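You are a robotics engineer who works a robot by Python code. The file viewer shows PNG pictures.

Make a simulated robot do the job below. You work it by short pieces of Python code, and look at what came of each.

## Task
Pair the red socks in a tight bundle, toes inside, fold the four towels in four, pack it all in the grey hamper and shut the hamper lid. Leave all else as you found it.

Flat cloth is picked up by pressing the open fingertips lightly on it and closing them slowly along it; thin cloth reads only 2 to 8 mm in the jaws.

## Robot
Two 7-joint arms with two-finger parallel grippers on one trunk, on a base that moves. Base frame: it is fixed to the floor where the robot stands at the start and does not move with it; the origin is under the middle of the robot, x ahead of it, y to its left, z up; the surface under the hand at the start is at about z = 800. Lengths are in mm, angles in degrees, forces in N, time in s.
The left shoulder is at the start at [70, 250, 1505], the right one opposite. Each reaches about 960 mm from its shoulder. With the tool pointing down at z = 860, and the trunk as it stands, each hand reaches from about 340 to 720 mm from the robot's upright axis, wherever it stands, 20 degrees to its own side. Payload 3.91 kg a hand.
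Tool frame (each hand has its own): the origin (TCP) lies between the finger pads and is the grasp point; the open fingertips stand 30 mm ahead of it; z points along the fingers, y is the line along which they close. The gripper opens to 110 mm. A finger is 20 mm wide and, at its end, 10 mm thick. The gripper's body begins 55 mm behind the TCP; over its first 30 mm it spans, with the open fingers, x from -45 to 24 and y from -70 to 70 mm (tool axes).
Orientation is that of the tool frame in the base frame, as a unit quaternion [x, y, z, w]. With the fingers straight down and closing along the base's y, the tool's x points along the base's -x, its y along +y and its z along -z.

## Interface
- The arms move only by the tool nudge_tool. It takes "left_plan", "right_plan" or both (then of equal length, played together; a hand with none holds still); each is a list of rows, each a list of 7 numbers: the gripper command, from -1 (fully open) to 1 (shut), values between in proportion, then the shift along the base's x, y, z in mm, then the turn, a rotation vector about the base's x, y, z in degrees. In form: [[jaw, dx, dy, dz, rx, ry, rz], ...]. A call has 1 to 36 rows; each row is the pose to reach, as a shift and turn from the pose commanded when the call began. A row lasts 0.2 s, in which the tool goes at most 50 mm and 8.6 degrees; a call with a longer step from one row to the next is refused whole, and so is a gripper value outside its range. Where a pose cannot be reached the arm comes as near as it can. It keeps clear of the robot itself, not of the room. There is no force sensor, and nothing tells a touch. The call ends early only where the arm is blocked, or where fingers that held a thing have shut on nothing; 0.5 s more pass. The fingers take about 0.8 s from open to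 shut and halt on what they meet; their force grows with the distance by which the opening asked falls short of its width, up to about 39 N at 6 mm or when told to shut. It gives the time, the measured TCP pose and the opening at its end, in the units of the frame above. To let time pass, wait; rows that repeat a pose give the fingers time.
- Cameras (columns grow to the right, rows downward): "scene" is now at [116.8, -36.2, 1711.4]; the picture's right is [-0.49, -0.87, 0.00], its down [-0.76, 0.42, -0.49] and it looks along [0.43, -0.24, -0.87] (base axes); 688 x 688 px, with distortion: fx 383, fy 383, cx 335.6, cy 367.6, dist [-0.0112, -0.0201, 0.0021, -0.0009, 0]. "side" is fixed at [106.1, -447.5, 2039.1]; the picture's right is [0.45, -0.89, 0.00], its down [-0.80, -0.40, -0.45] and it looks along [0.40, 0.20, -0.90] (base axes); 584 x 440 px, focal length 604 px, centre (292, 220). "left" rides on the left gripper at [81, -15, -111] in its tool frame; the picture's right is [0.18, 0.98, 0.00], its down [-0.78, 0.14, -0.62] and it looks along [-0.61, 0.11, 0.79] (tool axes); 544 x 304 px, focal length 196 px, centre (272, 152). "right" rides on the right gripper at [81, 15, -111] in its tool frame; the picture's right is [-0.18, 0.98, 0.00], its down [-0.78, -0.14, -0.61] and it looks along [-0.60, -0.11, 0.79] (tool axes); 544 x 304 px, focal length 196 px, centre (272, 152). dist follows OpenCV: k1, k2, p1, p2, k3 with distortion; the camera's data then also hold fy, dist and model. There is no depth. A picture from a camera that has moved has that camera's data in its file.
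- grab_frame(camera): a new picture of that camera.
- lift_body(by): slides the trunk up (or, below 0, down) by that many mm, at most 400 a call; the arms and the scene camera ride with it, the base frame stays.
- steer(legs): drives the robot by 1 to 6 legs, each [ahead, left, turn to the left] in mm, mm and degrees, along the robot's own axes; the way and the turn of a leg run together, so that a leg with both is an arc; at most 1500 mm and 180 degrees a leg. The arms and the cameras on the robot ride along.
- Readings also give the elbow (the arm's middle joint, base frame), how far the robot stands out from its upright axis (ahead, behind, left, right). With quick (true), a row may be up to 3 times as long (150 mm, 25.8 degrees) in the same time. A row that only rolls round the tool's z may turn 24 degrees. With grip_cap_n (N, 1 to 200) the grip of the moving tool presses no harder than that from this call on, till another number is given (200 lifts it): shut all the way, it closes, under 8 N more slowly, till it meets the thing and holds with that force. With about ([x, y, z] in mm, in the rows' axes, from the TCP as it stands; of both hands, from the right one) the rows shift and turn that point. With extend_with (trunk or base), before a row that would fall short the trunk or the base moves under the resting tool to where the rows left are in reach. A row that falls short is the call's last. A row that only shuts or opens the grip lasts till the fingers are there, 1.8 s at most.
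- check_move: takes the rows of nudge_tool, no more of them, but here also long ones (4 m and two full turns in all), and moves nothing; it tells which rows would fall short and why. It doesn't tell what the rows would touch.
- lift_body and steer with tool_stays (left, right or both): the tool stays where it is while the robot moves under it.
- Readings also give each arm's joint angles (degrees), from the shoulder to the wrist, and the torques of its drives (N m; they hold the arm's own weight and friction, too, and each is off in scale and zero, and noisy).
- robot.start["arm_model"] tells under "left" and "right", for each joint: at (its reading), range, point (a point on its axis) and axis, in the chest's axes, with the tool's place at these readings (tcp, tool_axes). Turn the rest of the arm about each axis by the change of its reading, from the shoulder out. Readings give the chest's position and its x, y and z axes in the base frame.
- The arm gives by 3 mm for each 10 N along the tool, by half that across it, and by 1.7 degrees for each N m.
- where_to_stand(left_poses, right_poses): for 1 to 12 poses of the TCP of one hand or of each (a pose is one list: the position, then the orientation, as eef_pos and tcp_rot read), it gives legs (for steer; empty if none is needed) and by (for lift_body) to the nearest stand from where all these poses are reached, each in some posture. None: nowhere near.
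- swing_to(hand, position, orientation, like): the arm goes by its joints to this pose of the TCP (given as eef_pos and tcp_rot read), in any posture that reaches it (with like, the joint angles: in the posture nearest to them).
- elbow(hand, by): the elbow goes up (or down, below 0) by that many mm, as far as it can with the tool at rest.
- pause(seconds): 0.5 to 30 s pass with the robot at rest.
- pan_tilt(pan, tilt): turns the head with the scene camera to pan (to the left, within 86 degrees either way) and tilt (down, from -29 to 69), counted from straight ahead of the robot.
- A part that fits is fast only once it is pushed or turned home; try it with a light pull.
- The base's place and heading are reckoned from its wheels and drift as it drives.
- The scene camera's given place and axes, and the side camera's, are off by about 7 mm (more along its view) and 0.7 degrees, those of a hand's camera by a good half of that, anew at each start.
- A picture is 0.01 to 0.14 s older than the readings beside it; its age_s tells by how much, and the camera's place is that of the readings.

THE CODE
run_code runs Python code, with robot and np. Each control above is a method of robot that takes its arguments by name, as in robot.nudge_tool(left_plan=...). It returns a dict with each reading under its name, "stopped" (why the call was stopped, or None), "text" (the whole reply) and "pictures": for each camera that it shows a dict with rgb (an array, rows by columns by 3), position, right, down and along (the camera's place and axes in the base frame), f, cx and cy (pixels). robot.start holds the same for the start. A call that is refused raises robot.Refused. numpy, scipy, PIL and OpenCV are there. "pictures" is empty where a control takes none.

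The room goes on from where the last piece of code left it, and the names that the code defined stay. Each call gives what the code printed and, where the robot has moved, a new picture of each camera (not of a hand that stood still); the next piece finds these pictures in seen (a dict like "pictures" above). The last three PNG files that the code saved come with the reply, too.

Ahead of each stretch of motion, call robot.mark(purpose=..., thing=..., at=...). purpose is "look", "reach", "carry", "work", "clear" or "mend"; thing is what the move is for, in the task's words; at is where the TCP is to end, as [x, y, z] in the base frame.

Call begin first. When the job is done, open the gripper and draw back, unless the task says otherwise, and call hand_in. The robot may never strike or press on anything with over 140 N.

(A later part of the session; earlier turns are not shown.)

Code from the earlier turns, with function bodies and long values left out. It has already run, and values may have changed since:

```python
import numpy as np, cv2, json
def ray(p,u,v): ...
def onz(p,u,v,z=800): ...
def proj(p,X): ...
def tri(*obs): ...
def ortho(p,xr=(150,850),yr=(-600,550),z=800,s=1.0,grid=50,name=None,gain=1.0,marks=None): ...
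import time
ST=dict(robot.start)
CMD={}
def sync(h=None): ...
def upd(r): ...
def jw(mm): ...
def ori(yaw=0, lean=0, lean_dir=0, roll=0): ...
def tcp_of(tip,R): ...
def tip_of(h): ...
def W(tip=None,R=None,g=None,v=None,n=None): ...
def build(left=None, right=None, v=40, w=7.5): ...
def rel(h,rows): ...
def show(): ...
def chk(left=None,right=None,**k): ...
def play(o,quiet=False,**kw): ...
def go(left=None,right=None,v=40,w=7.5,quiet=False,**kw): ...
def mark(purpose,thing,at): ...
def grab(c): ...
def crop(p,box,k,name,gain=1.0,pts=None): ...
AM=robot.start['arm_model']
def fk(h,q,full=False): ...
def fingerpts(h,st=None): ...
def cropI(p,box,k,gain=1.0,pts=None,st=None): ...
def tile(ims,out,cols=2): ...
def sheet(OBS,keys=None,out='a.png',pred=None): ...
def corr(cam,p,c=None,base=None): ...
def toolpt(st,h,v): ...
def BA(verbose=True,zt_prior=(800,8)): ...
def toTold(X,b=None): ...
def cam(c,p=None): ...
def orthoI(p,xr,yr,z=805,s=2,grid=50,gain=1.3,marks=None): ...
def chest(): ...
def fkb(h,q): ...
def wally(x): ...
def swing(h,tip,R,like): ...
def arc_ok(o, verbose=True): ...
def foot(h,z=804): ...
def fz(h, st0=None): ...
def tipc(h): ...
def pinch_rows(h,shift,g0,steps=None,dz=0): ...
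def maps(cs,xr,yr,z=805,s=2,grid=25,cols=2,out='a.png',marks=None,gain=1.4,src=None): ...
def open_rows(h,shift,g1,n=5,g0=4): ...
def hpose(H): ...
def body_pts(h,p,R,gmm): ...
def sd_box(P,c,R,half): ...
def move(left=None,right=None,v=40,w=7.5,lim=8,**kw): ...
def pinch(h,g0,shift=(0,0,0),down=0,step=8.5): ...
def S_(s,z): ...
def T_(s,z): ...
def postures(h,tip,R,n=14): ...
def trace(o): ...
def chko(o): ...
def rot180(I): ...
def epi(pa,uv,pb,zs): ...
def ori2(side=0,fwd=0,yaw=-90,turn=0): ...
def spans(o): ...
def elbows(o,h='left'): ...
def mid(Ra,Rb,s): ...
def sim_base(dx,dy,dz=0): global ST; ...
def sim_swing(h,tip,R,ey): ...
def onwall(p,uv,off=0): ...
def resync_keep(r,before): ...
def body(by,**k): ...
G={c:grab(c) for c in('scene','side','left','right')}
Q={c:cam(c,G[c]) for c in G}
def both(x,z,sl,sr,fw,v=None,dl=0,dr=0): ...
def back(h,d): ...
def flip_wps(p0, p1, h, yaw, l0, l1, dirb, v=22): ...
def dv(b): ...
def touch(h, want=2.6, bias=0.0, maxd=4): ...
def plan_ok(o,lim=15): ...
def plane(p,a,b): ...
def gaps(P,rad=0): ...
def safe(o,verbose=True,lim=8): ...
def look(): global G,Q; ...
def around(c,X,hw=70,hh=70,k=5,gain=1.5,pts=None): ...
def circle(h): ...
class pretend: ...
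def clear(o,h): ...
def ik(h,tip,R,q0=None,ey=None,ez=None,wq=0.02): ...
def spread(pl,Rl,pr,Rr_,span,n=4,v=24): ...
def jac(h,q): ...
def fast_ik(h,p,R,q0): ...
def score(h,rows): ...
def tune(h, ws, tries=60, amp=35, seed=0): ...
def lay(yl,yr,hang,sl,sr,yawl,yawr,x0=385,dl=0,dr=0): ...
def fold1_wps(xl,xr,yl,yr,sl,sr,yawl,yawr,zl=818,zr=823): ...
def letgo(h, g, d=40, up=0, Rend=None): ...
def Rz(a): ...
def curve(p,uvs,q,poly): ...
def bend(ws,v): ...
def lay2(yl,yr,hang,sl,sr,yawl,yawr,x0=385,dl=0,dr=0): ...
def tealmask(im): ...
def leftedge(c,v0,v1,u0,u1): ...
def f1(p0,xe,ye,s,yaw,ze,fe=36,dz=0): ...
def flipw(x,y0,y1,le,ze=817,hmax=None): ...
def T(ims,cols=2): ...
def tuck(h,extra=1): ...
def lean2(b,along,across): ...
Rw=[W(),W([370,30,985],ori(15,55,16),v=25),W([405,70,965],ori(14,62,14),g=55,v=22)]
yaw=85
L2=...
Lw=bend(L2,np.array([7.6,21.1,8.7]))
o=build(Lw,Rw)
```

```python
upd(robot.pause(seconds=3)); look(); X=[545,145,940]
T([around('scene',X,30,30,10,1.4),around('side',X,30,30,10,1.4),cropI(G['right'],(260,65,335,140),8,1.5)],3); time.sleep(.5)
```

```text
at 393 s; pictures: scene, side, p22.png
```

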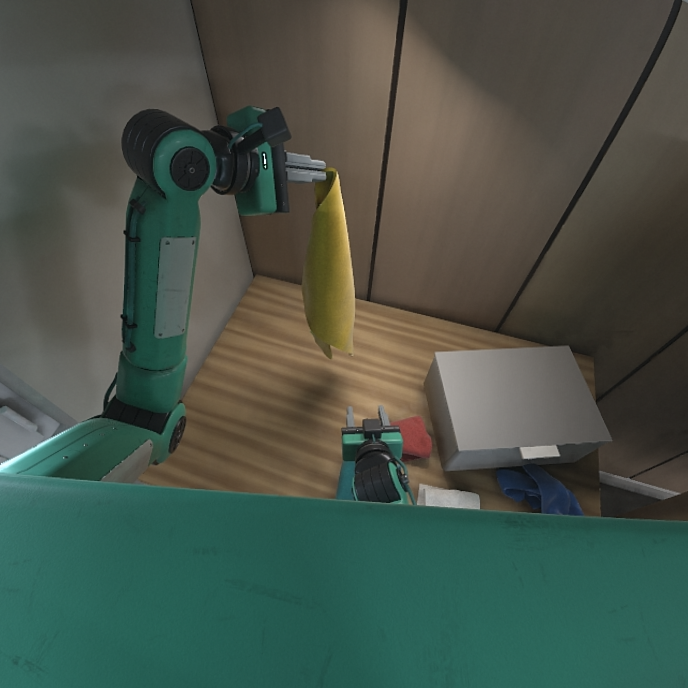

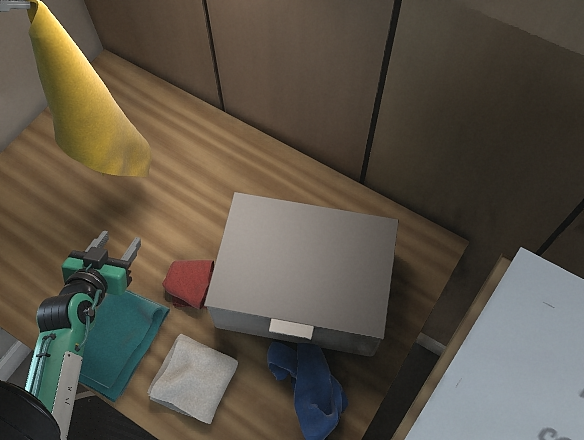

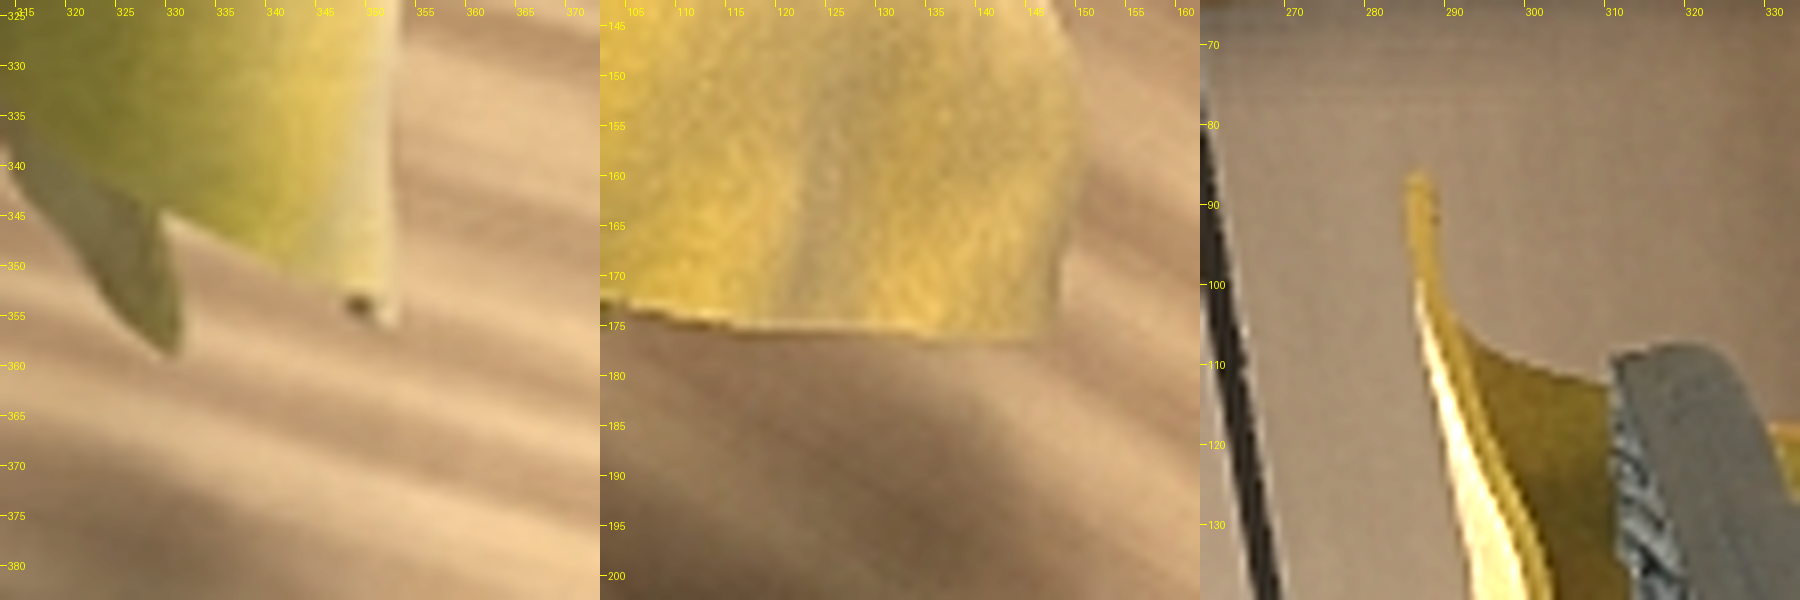

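```python
Cc,res=tri((Q['scene'],352.5,356),(Q['side'],147,176.5),(Q['right'],286.5,86.5)); print(Cc,res,np.linalg.norm(Cc-tip_of('left')))
o_=np.array(Q['right']['position']); hb=np.degrees(np.arctan2(*(Cc-o_)[[1,0]])); print(hb)
Rr=ori(hb,84,hb); tg=Cc+16*dv(hb)+[0,0,16]
Rw=[W(tg-75*dv(hb)+[0,0,2],Rr,g=48,v=26),W(tg-25*dv(hb),v=22),W(tg,v=12)]
o=build(right=Rw)
if max(res)<7 and plan_ok(o,8):
    mark('reach','yellow towel',tcp_of(tg,Rr)); play(o)
    look(); T([around('scene',Cc,35,35,9,1.4),around('side',Cc,35,35,9,1.4),cropI(G['right'],(210,60,340,190),5,1.5)],3); time.sleep(.5)
```

```text
[561.1 126.7 915.7] [0.8, 1.8, 1.8] 483.56196339236556
14.660271629673899
right 9 rows; elbow end [ 112.2 -154.9 1097.7] y range -182.0 -86.0 ik err 0.0 q4 61.0 98.0 q6 -31.0 q7 28.0 119.0 {'hand-table': (40, 5)}
check: every row is in reach
rows 9 t 396.6 wall 4
left tip [ 540.2  190.7 1394.6] err [ 0.3  0.8 -0.3] w 2.5 elb [199.0, 385.1, 1178.0] q [36.5, 6.8, -14.6, 119.9, 38.3, -87.5, 116.6]
right tip [576.9 131.5 932.5] err [0.3 0.8 0.9] w 46.8 elb [104.9, -151.9, 1095.1] q [9.7, -1.7, -35.4, 62.3, -107.7, -29.5, 118.2]
at 397 s; pictures: scene, right, side, p23.png
```

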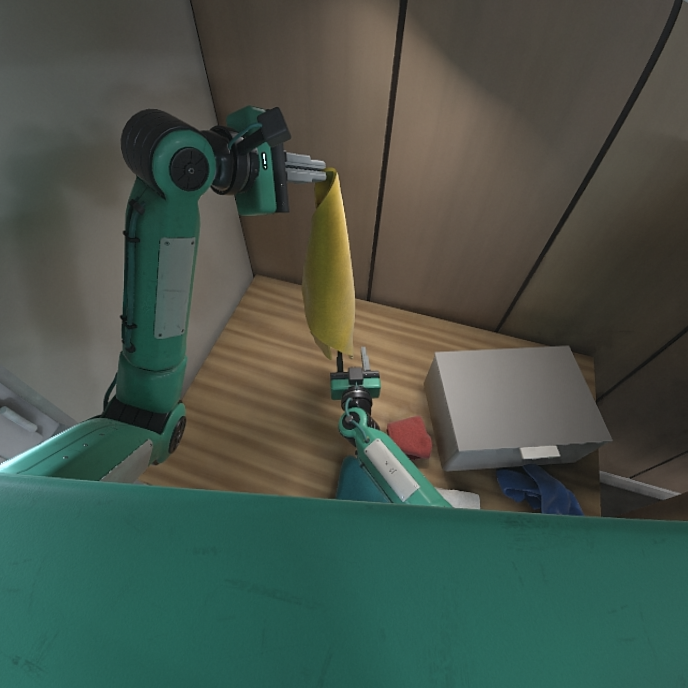

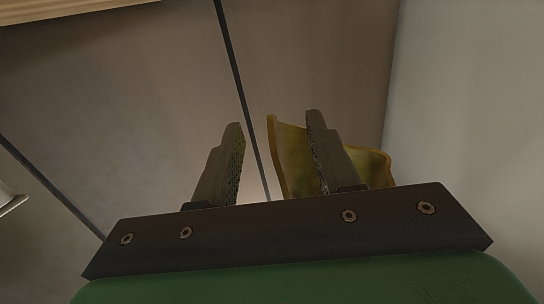

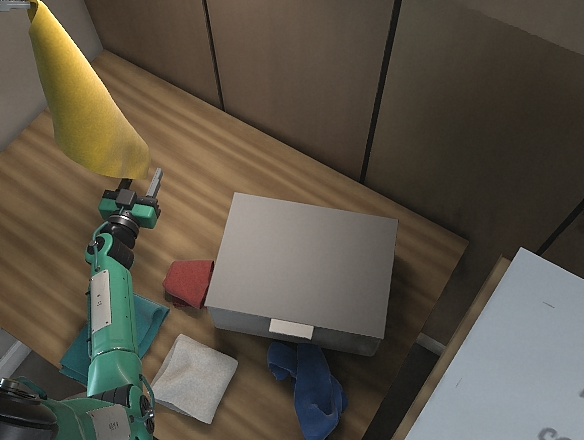

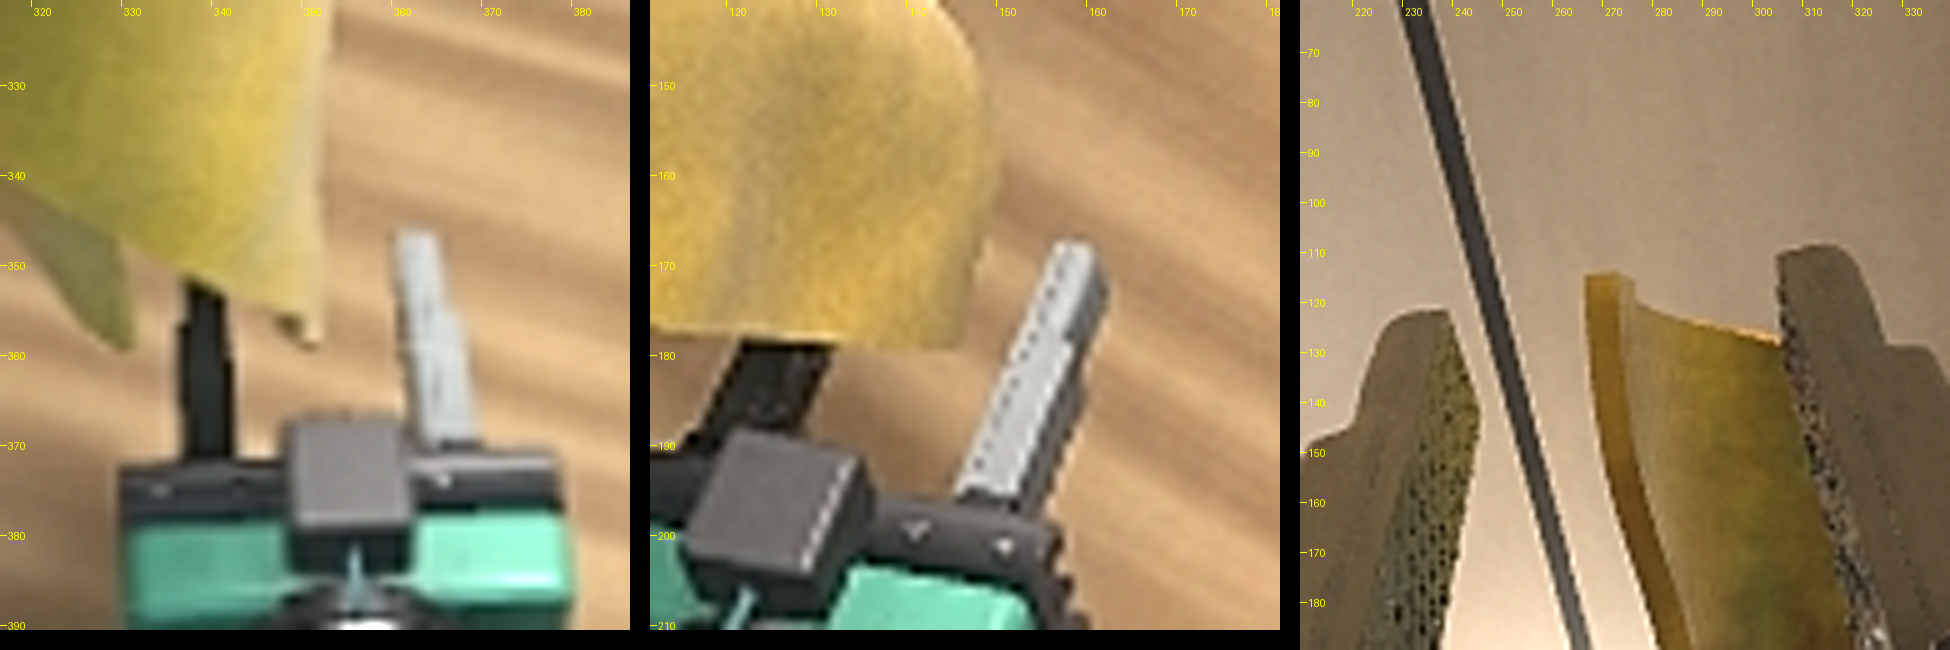

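```python
mark('work','yellow towel',CMD['right'][0]); move(right=[W(tipc('right')+[0,0,3],g=20,n=2),W(g=0,n=3)])
print(np.linalg.norm(tip_of('left')-tip_of('right')))
Lw,Rw=spread([450,365,1090],ori(80,50,-28),[450,-80,1130],ori(75,58,18),25,v=30)
safe(build(Lw,Rw)); Lw=tune('left',Lw,tries=40,amp=18); Rw=tune('right',Rw,tries=50,amp=25); o=build(Lw,Rw); print(spans(o).round()); plan_ok(o,8)
```

```text
right 5 rows; elbow end [ 106.9 -151.7 1096.2] y range -152.0 -152.0 ik err 0.0 q4 62.0 62.0 q6 -29.0 q7 119.0 119.0 {'hand-table': (42, 0)}
rows 5 t 398.7 wall 2
left tip [ 540.3  190.8 1394.5] err [ 0.4  0.9 -0.4] w 2.5 elb [199.0, 385.1, 1178.0] q [36.5, 6.8, -14.7, 119.9, 38.3, -87.5, 116.6]
right tip [577.  131.9 935.1] err [0.4 1.2 0.4] w 2.8 elb [104.0, -152.0, 1095.0] q [9.6, -1.7, -35.3, 62.7, -107.6, -29.4, 117.8]
464.67908244172173
left 13 rows; elbow end [ -50.4  463.7 1116. ] y range 402.0 474.0 ik err 0.0 q4 115.0 123.0 q6 -88.0 q7 84.0 115.0 {'elbow-wall': (42, 7)}
right 13 rows; elbow end [ 142.7 -484.6 1249. ] y range -485.0 -170.0 ik err 0.0 q4 70.0 132.0 q6 -61.0 q7 10.0 107.0 {'hand-hamper': (15, 5), 'arm-easel': (-18, 12), 'upper-easel': (-28, 12), 'elbow-easel': (-43, 12)}
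NOT SAFE
left bend [-16.6  -2.1  -7.8] {'cl': np.float64(60.73539107515347), 'err': np.float64(0.9773377051477318), 'sw': np.float64(21.239672819928444), 'jm': np.float64(7.2561348920768864), 'el': array([ -47.,  431., 1104.]), 'q': array([ -1.,  17.,   1., 115.,  42., -69.,  79.])}
right bend [ 0.5 -2.6  3.9] {'cl': np.float64(231.08152740655146), 'err': np.float64(36.32539328238516), 'sw': np.float64(18.288453474632654), 'jm': np.float64(12.867574565652234), 'el': array([ -68.,  -93., 1108.]), 'q': array([ -15.,  -15.,    6.,  133., -163.,   62.,   96.])}
[456. 447. 441. 436. 434. 432. 430. 430. 432. 434. 436. 441. 447.]
left 13 rows; elbow end [ -46.6  431.2 1104.2] y range 397.0 445.0 ik err 0.0 q4 113.0 120.0 q6 -85.0 q7 79.0 113.0 {'arm-wall': (24, 8)}
right 13 rows; elbow end [ -65.4  -50.8 1120.3] y range -193.0 -51.0 ik err 13.2 q4 69.0 132.0 q6 -23.0 q7 85.0 110.0 {'hand-hamper': (5, 5)}
NOT SAFE
at 399 s; pictures: scene, right, side
```

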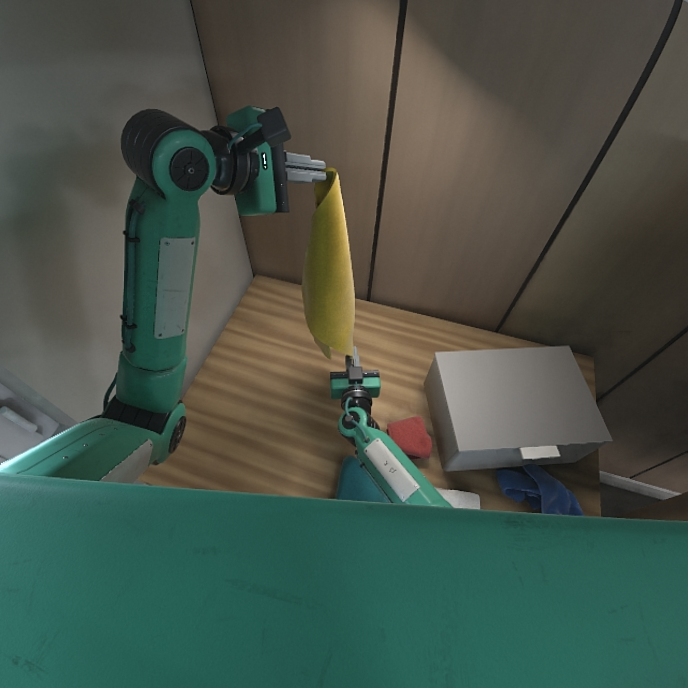

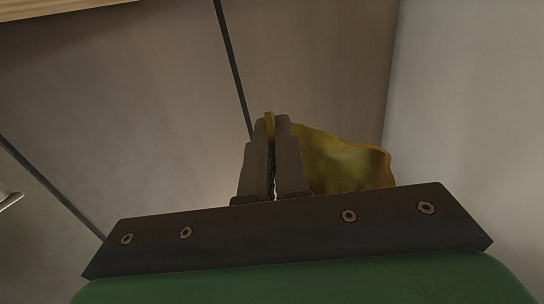

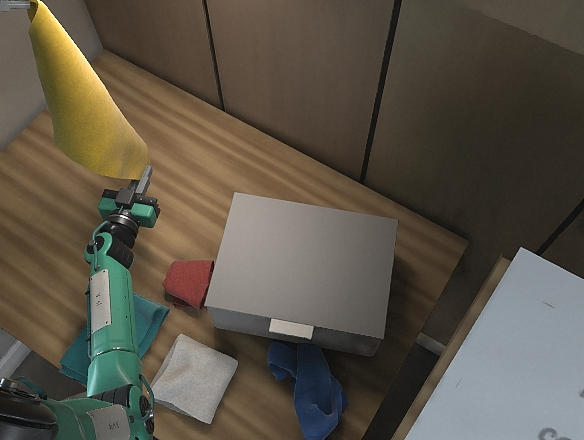

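```python
import inspect
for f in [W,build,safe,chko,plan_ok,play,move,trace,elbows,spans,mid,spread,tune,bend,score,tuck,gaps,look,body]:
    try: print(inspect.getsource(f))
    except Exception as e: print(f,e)
```

```text
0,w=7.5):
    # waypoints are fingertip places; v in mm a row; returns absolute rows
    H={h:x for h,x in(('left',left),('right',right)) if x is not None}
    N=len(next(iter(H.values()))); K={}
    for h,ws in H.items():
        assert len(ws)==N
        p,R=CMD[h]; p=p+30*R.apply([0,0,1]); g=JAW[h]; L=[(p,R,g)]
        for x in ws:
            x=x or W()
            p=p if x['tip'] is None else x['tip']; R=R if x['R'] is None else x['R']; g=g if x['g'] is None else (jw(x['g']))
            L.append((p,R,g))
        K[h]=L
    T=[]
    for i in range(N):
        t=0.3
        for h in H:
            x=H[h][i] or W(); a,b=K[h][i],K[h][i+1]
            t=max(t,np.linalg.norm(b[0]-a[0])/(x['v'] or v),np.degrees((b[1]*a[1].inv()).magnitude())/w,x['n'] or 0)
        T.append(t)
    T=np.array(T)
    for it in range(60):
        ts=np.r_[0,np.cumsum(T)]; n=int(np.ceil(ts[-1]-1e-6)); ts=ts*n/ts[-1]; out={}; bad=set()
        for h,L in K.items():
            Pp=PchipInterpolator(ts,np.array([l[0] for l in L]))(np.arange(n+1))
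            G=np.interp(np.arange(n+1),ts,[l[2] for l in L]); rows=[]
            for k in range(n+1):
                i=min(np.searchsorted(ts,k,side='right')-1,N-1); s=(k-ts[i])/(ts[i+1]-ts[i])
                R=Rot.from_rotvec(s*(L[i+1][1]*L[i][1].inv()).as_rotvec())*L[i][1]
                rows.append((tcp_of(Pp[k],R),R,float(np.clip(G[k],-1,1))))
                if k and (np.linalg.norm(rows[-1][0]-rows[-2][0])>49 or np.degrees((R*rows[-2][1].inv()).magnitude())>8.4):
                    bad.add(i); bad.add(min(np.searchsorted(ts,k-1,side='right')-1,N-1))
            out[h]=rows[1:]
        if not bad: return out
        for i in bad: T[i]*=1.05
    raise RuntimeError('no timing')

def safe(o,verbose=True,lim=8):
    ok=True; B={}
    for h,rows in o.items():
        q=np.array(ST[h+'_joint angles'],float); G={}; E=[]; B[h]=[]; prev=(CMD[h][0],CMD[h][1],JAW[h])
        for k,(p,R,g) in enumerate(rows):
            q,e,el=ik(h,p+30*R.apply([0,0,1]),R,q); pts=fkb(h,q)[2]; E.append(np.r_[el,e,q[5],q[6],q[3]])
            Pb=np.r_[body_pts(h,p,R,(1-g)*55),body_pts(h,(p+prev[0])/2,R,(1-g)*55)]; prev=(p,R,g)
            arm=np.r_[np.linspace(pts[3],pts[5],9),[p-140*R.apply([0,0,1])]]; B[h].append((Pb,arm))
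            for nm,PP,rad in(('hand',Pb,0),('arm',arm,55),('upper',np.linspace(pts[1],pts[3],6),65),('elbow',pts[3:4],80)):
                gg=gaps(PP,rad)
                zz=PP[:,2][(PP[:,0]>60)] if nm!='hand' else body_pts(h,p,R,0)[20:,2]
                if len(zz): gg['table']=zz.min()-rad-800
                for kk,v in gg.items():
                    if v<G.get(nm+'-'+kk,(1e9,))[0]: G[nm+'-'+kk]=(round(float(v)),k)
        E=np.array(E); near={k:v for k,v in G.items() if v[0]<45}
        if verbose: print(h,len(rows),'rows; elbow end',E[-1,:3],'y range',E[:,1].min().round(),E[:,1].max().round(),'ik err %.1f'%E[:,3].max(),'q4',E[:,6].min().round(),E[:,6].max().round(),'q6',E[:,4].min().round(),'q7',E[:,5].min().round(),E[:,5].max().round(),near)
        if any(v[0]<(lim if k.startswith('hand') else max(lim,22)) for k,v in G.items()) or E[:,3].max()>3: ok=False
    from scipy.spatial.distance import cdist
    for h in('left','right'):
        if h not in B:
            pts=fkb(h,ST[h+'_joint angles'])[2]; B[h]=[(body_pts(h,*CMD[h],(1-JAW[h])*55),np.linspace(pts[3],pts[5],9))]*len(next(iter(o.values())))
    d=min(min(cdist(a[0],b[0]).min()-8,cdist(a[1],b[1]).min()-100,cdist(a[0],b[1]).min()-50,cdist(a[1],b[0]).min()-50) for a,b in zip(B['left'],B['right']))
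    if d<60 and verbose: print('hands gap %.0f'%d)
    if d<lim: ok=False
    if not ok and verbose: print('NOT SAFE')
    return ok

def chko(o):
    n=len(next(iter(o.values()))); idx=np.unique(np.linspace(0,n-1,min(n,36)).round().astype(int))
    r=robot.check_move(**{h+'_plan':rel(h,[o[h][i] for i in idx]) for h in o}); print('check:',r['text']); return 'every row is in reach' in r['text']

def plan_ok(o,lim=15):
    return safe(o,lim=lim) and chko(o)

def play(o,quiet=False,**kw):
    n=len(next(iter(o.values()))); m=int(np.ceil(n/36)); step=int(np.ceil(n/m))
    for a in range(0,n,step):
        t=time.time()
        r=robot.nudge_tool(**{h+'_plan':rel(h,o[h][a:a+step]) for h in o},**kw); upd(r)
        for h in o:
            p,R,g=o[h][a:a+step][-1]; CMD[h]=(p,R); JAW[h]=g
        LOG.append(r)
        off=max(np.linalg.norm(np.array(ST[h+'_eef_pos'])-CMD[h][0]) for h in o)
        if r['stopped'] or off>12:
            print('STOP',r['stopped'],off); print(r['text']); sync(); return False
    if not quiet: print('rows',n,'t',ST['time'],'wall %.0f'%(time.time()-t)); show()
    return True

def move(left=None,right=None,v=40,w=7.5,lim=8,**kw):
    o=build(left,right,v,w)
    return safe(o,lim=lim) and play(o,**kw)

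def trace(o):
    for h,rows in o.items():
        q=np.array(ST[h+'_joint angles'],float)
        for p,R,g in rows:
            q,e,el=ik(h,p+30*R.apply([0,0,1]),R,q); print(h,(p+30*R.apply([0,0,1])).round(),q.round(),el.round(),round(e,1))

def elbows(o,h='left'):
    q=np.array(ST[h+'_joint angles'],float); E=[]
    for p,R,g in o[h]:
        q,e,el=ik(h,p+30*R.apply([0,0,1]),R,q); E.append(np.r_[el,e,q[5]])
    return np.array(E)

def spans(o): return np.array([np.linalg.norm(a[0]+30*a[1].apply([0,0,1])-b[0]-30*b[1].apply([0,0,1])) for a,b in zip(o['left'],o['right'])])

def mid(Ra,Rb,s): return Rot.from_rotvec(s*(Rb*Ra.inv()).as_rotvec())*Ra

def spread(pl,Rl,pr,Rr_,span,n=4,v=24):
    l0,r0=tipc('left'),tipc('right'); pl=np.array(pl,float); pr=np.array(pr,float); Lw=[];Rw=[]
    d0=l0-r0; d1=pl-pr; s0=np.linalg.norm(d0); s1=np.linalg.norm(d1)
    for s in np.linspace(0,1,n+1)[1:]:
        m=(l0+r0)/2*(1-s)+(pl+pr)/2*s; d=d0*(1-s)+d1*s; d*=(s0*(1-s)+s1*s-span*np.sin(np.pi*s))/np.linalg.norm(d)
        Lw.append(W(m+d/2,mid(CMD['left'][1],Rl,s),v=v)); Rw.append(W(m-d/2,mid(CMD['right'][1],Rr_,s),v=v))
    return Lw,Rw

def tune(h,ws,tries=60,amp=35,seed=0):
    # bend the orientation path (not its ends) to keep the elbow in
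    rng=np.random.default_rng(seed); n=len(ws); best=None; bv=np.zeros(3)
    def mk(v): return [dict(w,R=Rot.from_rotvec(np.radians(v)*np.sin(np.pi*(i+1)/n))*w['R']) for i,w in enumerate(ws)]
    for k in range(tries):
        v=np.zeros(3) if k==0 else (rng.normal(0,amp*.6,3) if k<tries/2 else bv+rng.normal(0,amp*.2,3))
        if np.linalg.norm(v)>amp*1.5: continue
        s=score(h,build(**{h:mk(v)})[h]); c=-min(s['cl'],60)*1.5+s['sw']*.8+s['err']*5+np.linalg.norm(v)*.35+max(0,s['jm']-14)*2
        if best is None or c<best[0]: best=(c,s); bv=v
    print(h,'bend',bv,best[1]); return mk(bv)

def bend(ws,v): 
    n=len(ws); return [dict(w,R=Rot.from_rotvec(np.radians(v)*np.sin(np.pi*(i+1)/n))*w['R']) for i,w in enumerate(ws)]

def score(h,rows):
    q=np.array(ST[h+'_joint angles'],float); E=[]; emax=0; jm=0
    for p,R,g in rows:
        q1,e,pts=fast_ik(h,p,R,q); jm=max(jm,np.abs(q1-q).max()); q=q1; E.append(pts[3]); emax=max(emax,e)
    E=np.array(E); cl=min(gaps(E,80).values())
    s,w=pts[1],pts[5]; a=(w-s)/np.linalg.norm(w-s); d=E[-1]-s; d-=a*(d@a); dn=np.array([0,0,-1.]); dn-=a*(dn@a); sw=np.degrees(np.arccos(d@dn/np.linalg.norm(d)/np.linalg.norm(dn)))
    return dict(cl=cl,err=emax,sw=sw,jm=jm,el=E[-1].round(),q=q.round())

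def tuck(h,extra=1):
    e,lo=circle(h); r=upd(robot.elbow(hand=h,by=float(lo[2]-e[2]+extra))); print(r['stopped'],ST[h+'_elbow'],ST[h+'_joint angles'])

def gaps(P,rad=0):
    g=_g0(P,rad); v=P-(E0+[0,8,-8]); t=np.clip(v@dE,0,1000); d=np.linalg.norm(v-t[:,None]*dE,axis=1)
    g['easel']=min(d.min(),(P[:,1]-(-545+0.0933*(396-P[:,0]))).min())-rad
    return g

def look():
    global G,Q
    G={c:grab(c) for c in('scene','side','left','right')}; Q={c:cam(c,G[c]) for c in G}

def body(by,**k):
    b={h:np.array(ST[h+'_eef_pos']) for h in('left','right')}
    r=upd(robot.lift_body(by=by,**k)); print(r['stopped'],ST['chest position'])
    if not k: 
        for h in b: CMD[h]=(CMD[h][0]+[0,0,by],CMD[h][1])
at 399 s; pictures: none, as the robot has not moved
```

```python
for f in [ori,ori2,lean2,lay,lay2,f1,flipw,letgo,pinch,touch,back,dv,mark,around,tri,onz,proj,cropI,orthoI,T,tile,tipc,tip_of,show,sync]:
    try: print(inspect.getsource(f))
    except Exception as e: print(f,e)
look()
from PIL import Image
T([G['scene']['rgb'],G['side']['rgb'],G['left']['rgb'],G['right']['rgb']],2)
```

```text
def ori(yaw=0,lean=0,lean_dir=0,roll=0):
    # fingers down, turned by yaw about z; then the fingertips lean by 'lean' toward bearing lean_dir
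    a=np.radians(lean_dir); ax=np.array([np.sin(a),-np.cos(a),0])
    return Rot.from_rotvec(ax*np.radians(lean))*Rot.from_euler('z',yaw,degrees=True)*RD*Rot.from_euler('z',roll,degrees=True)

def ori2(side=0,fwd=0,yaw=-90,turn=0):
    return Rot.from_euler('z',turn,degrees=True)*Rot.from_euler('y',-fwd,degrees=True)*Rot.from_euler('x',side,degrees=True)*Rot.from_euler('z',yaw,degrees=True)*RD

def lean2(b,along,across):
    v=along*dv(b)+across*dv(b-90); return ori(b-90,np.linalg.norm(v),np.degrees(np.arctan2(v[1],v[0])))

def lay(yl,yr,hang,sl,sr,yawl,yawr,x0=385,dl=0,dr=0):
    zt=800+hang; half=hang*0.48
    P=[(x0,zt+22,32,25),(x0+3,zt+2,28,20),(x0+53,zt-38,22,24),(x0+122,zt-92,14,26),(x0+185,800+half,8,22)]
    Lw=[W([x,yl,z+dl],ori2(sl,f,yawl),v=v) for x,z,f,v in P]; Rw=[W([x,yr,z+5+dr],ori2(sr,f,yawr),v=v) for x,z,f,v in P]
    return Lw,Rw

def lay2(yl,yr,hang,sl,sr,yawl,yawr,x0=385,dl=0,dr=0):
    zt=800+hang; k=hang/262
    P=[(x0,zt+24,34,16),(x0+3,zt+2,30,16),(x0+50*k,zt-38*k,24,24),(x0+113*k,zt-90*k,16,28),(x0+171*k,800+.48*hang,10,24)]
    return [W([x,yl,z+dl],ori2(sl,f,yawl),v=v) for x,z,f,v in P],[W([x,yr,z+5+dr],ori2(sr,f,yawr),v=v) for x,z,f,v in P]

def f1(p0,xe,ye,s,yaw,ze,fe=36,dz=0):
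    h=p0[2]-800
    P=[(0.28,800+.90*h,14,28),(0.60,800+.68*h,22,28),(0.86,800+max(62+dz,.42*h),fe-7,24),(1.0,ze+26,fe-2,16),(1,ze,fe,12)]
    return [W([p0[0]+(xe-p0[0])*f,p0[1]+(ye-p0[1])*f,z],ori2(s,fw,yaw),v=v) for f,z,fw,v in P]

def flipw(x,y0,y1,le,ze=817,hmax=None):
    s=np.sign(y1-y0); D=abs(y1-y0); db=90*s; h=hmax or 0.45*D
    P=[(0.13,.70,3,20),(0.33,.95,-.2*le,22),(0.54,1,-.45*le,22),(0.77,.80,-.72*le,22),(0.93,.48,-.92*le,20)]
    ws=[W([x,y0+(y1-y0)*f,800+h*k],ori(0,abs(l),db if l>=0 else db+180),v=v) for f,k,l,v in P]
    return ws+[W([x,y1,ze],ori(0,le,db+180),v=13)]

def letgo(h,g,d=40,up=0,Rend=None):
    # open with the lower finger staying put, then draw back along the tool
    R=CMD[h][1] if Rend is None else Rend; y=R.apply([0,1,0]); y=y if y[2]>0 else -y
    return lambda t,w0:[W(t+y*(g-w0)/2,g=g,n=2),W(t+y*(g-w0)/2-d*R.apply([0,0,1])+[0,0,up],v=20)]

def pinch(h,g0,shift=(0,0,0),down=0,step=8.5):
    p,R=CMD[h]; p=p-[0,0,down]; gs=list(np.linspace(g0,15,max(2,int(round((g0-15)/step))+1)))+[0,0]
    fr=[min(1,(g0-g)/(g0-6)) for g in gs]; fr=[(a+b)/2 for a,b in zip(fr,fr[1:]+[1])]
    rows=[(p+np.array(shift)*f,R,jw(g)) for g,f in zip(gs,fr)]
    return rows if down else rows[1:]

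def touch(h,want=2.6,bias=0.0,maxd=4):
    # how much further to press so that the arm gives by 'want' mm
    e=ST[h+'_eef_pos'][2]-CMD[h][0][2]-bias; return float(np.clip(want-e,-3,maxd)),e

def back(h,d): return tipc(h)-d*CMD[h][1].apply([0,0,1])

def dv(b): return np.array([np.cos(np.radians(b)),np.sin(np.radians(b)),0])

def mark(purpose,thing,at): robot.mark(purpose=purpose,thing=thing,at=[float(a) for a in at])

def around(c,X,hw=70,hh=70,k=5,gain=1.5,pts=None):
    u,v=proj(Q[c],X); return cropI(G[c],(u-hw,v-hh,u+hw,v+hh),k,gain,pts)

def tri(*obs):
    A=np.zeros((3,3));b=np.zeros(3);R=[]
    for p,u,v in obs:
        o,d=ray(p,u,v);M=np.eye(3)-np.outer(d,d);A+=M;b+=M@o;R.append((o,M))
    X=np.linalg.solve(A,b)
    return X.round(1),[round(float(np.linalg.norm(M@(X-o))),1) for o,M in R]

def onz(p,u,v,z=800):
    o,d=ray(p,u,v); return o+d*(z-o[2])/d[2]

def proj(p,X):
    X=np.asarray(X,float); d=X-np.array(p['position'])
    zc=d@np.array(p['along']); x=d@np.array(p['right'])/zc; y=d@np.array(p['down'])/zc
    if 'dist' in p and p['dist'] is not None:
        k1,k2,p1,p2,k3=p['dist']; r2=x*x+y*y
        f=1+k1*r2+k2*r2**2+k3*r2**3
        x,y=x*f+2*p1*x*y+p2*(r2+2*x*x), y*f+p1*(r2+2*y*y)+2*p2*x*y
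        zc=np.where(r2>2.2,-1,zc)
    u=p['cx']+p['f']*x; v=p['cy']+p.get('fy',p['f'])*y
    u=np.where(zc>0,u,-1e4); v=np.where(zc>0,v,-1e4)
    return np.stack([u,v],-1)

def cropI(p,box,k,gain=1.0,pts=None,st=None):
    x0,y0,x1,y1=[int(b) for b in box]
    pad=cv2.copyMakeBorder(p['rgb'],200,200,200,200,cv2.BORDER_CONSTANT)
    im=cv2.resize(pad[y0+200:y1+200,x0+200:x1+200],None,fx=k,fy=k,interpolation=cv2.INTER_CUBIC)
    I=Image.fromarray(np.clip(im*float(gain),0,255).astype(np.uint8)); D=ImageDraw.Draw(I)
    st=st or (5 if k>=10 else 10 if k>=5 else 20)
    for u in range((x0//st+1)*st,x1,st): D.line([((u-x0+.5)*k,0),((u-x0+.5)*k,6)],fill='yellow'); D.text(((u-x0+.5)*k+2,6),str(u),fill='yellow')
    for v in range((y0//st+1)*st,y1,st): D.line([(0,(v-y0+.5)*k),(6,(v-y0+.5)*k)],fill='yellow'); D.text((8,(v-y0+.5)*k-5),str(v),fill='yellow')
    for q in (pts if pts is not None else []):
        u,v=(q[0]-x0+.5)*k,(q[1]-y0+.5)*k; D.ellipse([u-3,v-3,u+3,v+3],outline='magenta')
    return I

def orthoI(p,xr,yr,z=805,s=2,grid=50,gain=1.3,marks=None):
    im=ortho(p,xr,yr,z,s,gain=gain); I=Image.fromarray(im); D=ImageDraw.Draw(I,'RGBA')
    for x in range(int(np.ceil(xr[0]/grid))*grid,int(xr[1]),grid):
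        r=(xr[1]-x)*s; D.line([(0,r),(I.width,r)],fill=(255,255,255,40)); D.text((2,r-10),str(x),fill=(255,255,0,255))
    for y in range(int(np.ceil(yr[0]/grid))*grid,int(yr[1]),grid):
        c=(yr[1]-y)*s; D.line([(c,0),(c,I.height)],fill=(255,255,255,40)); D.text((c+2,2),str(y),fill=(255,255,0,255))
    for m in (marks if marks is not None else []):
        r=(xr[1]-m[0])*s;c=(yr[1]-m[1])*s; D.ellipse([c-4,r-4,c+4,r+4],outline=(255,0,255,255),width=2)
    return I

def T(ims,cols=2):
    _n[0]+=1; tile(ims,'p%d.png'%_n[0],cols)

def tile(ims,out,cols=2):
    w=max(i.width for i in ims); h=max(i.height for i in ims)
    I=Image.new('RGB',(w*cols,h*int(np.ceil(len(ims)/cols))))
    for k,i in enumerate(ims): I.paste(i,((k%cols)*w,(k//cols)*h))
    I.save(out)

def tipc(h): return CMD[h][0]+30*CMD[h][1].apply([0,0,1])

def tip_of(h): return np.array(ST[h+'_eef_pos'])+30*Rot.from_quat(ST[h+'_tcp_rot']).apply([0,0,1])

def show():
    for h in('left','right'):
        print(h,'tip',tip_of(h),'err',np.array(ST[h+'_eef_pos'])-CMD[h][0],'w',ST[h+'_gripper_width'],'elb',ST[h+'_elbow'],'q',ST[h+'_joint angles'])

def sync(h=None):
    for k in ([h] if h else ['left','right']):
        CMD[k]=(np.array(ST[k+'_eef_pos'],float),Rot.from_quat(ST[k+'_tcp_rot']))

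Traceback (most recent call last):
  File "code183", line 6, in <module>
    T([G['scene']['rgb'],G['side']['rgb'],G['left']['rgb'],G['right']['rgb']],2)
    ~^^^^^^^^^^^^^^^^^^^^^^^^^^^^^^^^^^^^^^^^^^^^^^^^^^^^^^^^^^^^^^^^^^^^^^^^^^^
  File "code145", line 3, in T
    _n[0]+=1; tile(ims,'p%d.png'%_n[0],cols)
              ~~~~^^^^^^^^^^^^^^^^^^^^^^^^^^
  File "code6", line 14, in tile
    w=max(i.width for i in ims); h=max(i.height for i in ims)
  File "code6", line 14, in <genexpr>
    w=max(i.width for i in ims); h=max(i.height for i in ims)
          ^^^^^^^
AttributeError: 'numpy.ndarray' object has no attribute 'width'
at 399 s; pictures: none, as the robot has not moved
```

```python
look()
T([Image.fromarray(G[c]['rgb']) for c in ('scene','side','left','right')],2); show()
```

```text
left tip [ 540.3  190.8 1394.5] err [ 0.4  0.9 -0.4] w 2.5 elb [199.0, 385.1, 1178.0] q [36.5, 6.8, -14.7, 119.9, 38.3, -87.5, 116.6]
right tip [577.  131.9 935.1] err [0.4 1.2 0.4] w 2.8 elb [104.0, -152.0, 1095.0] q [9.6, -1.7, -35.3, 62.7, -107.6, -29.4, 117.8]
at 399 s; pictures: p25.png
```

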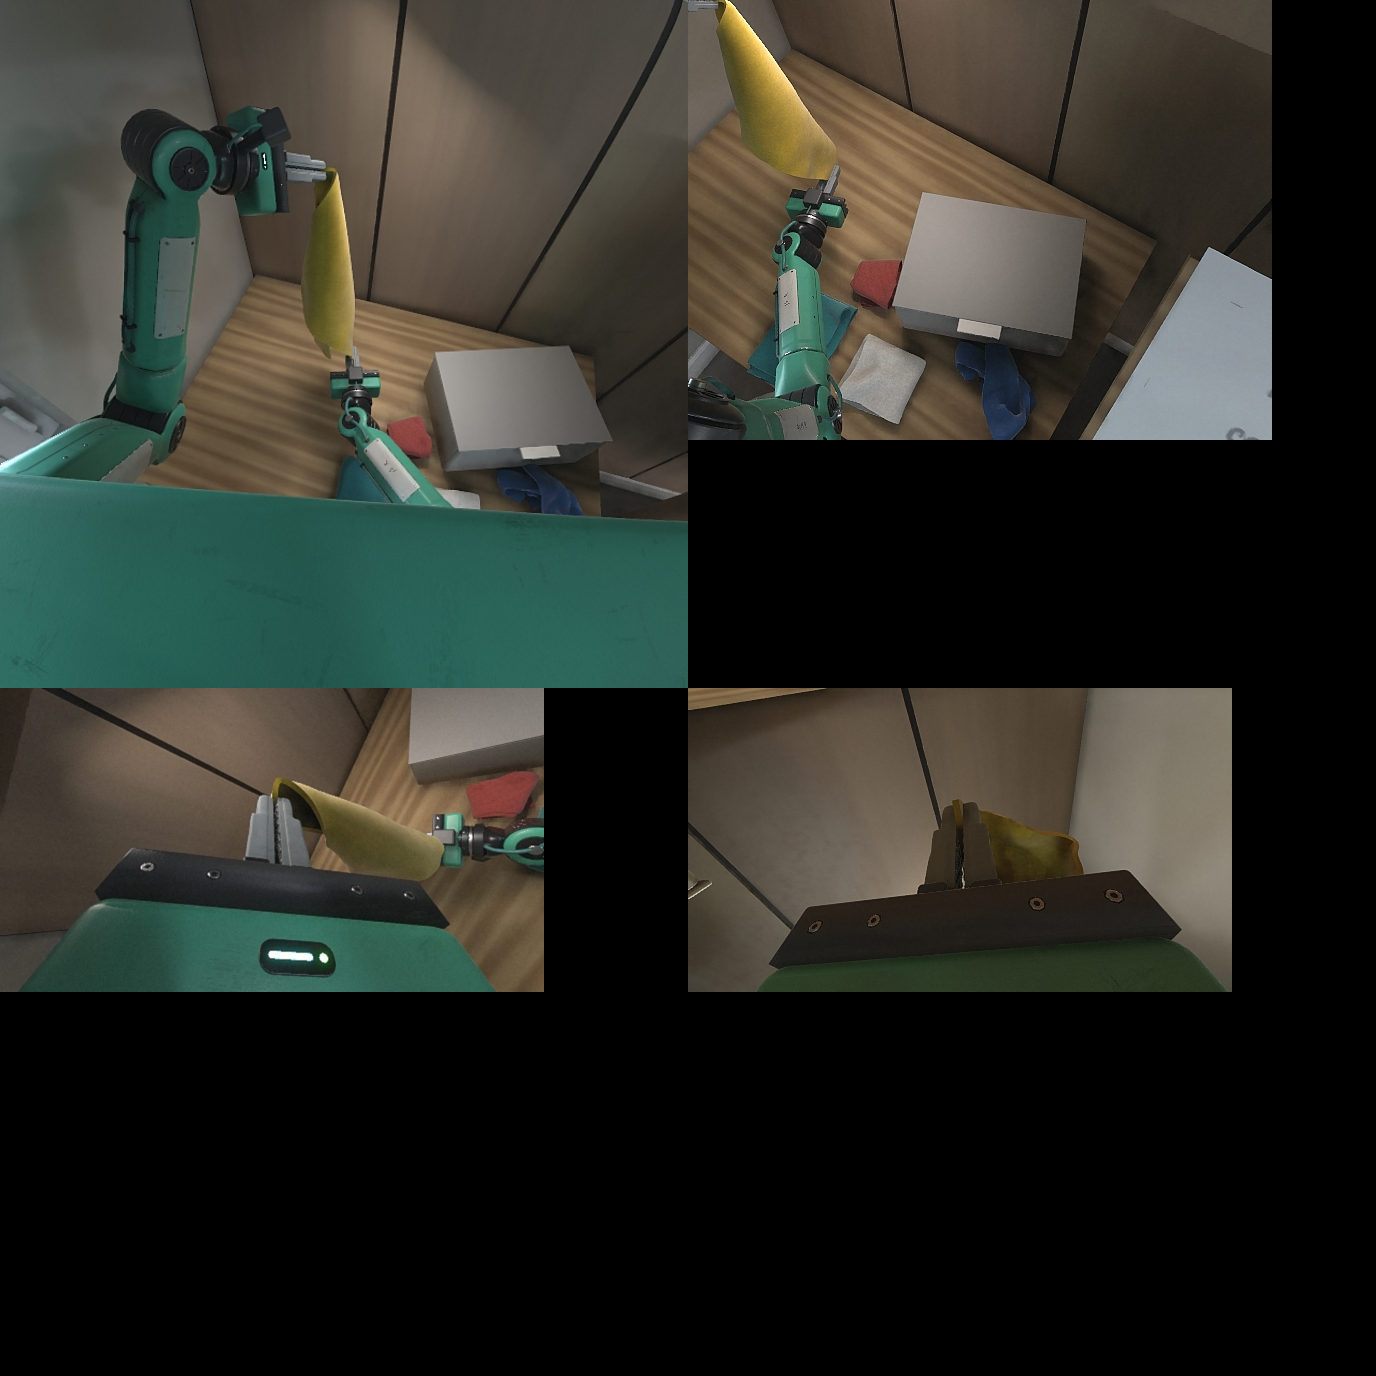

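```python
print(AM['right']['range'])
def armcl(h,rows):
    q=np.array(ST[h+'_joint angles'],float); cl=1e9; ce=1e9; emax=0; jm=0; q6=1e9; tot=0; ys=[]
    for p,R,g in rows:
        q1,e,pts=fast_ik(h,p,R,q); jm=max(jm,np.abs(q1-q).max()); tot+=np.abs(q1-q).sum(); q=q1; emax=max(emax,e); q6=min(q6,abs(q[5]))
        arm=np.r_[np.linspace(pts[3],pts[5],5),[p-140*R.apply([0,0,1])]]
        ce=min(ce,min(gaps(pts[3:4],80).values())); cl=min(cl,min(gaps(arm,55).values()),min(gaps(body_pts(h,p,R,(1-g)*55),0).values())); ys.append(pts[3][1])
    s,w=pts[1],pts[5]; a=(w-s)/np.linalg.norm(w-s); d=pts[3]-s; d-=a*(d@a); dn=np.array([0,0,-1.]); dn-=a*(dn@a); sw=np.degrees(np.arccos(d@dn/np.linalg.norm(d)/np.linalg.norm(dn)))
    return dict(cl=round(cl),ce=round(ce),err=round(emax,1),jm=round(jm,1),q6=round(q6),tot=round(tot),sw=round(sw),el=pts[3].round(),q=q.round())
def S1(pl,Rl,pr,Rr_,bump,bl,br,slack=25,n=5):
    Lw,Rw=spread(pl,Rl,pr,Rr_,slack,n=n,v=26)
    for i in range(n):
        b=np.array(bump)*np.sin(np.pi*(i+1)/n); Lw[i]['tip']=Lw[i]['tip']+b; Rw[i]['tip']=Rw[i]['tip']+b
    return bend(Lw,bl),bend(Rw,br)
pl=(455,360,1100); pr=(490,-80,1120); Rl=ori(80,50,-24)
rng=np.random.default_rng(0); res=[]
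t=time.time()
for yaw in (15,40,65):
  for lean,ld in((25,30),(45,20),(45,-5),(65,0),(75,-15)):
    for br in ((0,0,0),(0,20,0),(0,-20,0),(0,0,-20),(0,20,-15),(20,15,0),(-20,15,0)):
        Lw,Rw=S1(pl,Rl,pr,ori(yaw,lean,ld),(0,0,45),(0,0,0),br)
        s=armcl('right',build(right=Rw)['right']); res.append((yaw,lean,ld,br,s))
print(time.time()-t)
res.sort(key=lambda r:-min(r[4]['cl'],50)-min(r[4]['ce'],70)+r[4]['sw']*.5+r[4]['err']*5+max(0,r[4]['jm']-14)*2)
for r in res[:14]: print(r)
```

```text
[[-66.0, 170.0], [-23.0, 147.0], [-147.0, 147.0], [2.0, 144.0], [-164.0, 164.0], [-115.0, 115.0], [-172.0, 172.0]]
3.579664945602417
(15, 75, -15, (0, 0, 0), {'cl': 75, 'ce': 195, 'err': np.float64(0.0), 'jm': np.float64(12.2), 'q6': 21, 'tot': 300, 'sw': 3, 'el': array([ -30., -201., 1090.]), 'q': array([-11.,   2., -22., 117., -58., -54.,  26.])})
(15, 65, 0, (0, 0, -20), {'cl': 90, 'ce': 157, 'err': np.float64(0.1), 'jm': np.float64(11.6), 'q6': 28, 'tot': 346, 'sw': 8, 'el': array([ -16., -250., 1094.]), 'q': array([-10.,   9., -18., 124., -27., -55.,  19.])})
(15, 75, -15, (0, 0, -20), {'cl': 98, 'ce': 235, 'err': np.float64(0.1), 'jm': np.float64(12.0), 'q6': 30, 'tot': 284, 'sw': 10, 'el': array([ -48., -165., 1093.]), 'q': array([-13.,  -4., -17., 117., -59., -48.,  21.])})
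(15, 45, -5, (0, 0, -20), {'cl': 95, 'ce': 243, 'err': np.float64(0.5), 'jm': np.float64(15.7), 'q6': 26, 'tot': 391, 'sw': 1, 'el': array([  35., -174., 1087.]), 'q': array([ -1.,  -1., -12., 125., -18., -82.,   1.])})
(40, 75, -15, (0, 0, -20), {'cl': 101, 'ce': 224, 'err': np.float64(0.3), 'jm': np.float64(14.7), 'q6': 29, 'tot': 314, 'sw': 7, 'el': array([ -42., -178., 1092.]), 'q': array([-12.,  -1., -19., 117., -59., -50.,  -2.])})
(40, 65, 0, (0, 0, -20), {'cl': 93, 'ce': 138, 'err': np.float64(0.2), 'jm': np.float64(13.5), 'q6': 27, 'tot': 375, 'sw': 12, 'el': array([  -4., -272., 1097.]), 'q': array([ -9.,  13., -20., 124., -27., -57.,  -2.])})
(40, 75, -15, (0, 0, 0), {'cl': 68, 'ce': 168, 'err': np.float64(0.1), 'jm': np.float64(16.9), 'q6': 20, 'tot': 338, 'sw': 6, 'el': array([  -4., -240., 1091.]), 'q': array([ -8.,   9., -27., 117., -57., -60.,   6.])})
(65, 75, -15, (0, 0, -20), {'cl': 103, 'ce': 210, 'err': np.float64(0.7), 'jm': np.float64(16.0), 'q6': 28, 'tot': 345, 'sw': 4, 'el': array([ -34., -193., 1091.]), 'q': array([-11.,   1., -21., 117., -59., -53., -25.])})
(65, 65, 0, (0, 0, -20), {'cl': 91, 'ce': 117, 'err': np.float64(0.2), 'jm': np.float64(16.5), 'q6': 26, 'tot': 404, 'sw': 18, 'el': array([  12., -298., 1103.]), 'q': array([ -7.,  17., -23., 124., -28., -59., -22.])})
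(40, 45, -5, (0, 0, -20), {'cl': 95, 'ce': 192, 'err': np.float64(0.1), 'jm': np.float64(19.3), 'q6': 25, 'tot': 413, 'sw': 10, 'el': array([  61., -235., 1091.]), 'q': array([  1.,   9., -18., 125., -15., -85., -14.])})
(15, 75, -15, (0, -20, 0), {'cl': 52, 'ce': 200, 'err': np.float64(0.7), 'jm': np.float64(18.8), 'q6': 29, 'tot': 312, 'sw': 9, 'el': array([ -45., -172., 1093.]), 'q': array([-12.,  -2., -18., 117., -59., -49.,  22.])})
(15, 65, 0, (0, 0, 0), {'cl': 68, 'ce': 89, 'err': np.float64(0.5), 'jm': np.float64(15.4), 'q6': 19, 'tot': 338, 'sw': 26, 'el': array([  38., -333., 1115.]), 'q': array([ -4.,  23., -29., 124., -28., -62.,  36.])})
(15, 45, -5, (0, -20, 0), {'cl': 62, 'ce': 116, 'err': np.float64(0.1), 'jm': np.float64(18.3), 'q6': 20, 'tot': 412, 'sw': 22, 'el': array([  94., -292., 1107.]), 'q': array([  5.,  18., -26., 125., -11., -87.,  21.])})
(15, 45, 20, (0, 0, -20), {'cl': 86, 'ce': 113, 'err': np.float64(1.2), 'jm': np.float64(15.5), 'q6': 25, 'tot': 414, 'sw': 25, 'el': array([  68., -320., 1112.]), 'q': array([  1.,  21., -15., 126.,  13., -75.,  19.])})
at 399 s; pictures: none, as the robot has not moved
```

```python
pl=(470,355,1100); pr=(500,-85,1120)
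res=[]
for yaw,lean,ld in((80,50,-24),(80,50,-12),(80,55,-18),(80,45,-10)):
    for bl in ((0,0,0),(-17,-2,-8),(-10,0,0),(0,0,-12),(0,0,10),(-15,10,0),(0,-12,0)):
        Lw,Rw=S1(pl,ori(yaw,lean,ld),pr,ori(40,64,-2),(0,0,45),bl,(0,0,-22))
        s=armcl('left',build(left=Lw)['left']); res.append((yaw,lean,ld,bl,s))
res.sort(key=lambda r:-min(r[4]['cl'],50)-min(r[4]['ce'],70)+r[4]['sw']*.5+r[4]['err']*5+max(0,r[4]['jm']-14)*2)
for r in res[:8]: print(r)
y,l,d,bl,_=res[0]
Lw,Rw=S1(pl,ori(y,l,d),pr,ori(40,64,-2),(0,0,45),bl,(0,0,-22)); o=build(Lw,Rw); print(spans(o).round()); print(plan_ok(o,8))
```

```text
(80, 55, -18, (-17, -2, -8), {'cl': 50, 'ce': 64, 'err': np.float64(1.4), 'jm': np.float64(5.8), 'q6': 61, 'tot': 197, 'sw': 17, 'el': array([ -49.,  407., 1097.]), 'q': array([ -2.,  14.,  -2., 116.,  32., -61.,  79.])})
(80, 55, -18, (-15, 10, 0), {'cl': 68, 'ce': 61, 'err': np.float64(1.3), 'jm': np.float64(5.0), 'q6': 59, 'tot': 187, 'sw': 22, 'el': array([ -51.,  430., 1104.]), 'q': array([ -1.,  18.,  -4., 116.,  32., -59.,  83.])})
(80, 50, -12, (-17, -2, -8), {'cl': 58, 'ce': 59, 'err': np.float64(1.3), 'jm': np.float64(6.8), 'q6': 65, 'tot': 187, 'sw': 20, 'el': array([ -36.,  421., 1101.]), 'q': array([  1.,  16.,  -6., 118.,  23., -65.,  86.])})
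(80, 50, -24, (-15, 10, 0), {'cl': 55, 'ce': 59, 'err': np.float64(1.3), 'jm': np.float64(4.3), 'q6': 67, 'tot': 180, 'sw': 22, 'el': array([ -29.,  440., 1107.]), 'q': array([  2.,  19.,  -4., 115.,  37., -67.,  84.])})
(80, 55, -18, (-10, 0, 0), {'cl': 78, 'ce': 58, 'err': np.float64(1.2), 'jm': np.float64(3.2), 'q6': 58, 'tot': 170, 'sw': 23, 'el': array([ -52.,  437., 1106.]), 'q': array([ -1.,  19.,  -5., 116.,  32., -58.,  84.])})
(80, 50, -24, (-10, 0, 0), {'cl': 66, 'ce': 57, 'err': np.float64(1.0), 'jm': np.float64(3.0), 'q6': 66, 'tot': 159, 'sw': 24, 'el': array([ -30.,  447., 1110.]), 'q': array([  2.,  20.,  -5., 115.,  37., -66.,  85.])})
(80, 50, -24, (-17, -2, -8), {'cl': 39, 'ce': 62, 'err': np.float64(1.3), 'jm': np.float64(6.6), 'q6': 68, 'tot': 184, 'sw': 20, 'el': array([ -28.,  426., 1103.]), 'q': array([  2.,  17.,  -2., 115.,  37., -68.,  82.])})
(80, 45, -10, (-17, -2, -8), {'cl': 60, 'ce': 52, 'err': np.float64(1.3), 'jm': np.float64(6.9), 'q6': 71, 'tot': 177, 'sw': 22, 'el': array([ -18.,  439., 1108.]), 'q': array([  4.,  19., -10., 117.,  20., -71.,  91.])})
[456. 449. 444. 438. 434. 431. 428. 428. 427. 428. 429. 431. 432. 435. 438. 441.]
left 16 rows; elbow end [ -48.8  407.4 1097.4] y range 394.0 440.0 ik err 0.0 q4 116.0 121.0 q6 -86.0 q7 79.0 114.0 {}
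right 16 rows; elbow end [   3.  -258.7 1093.8] y range -259.0 -91.0 ik err 0.0 q4 69.0 123.0 q6 -58.0 q7 -5.0 103.0 {}
check: every row is in reach
True
at 399 s; pictures: scene, side
```

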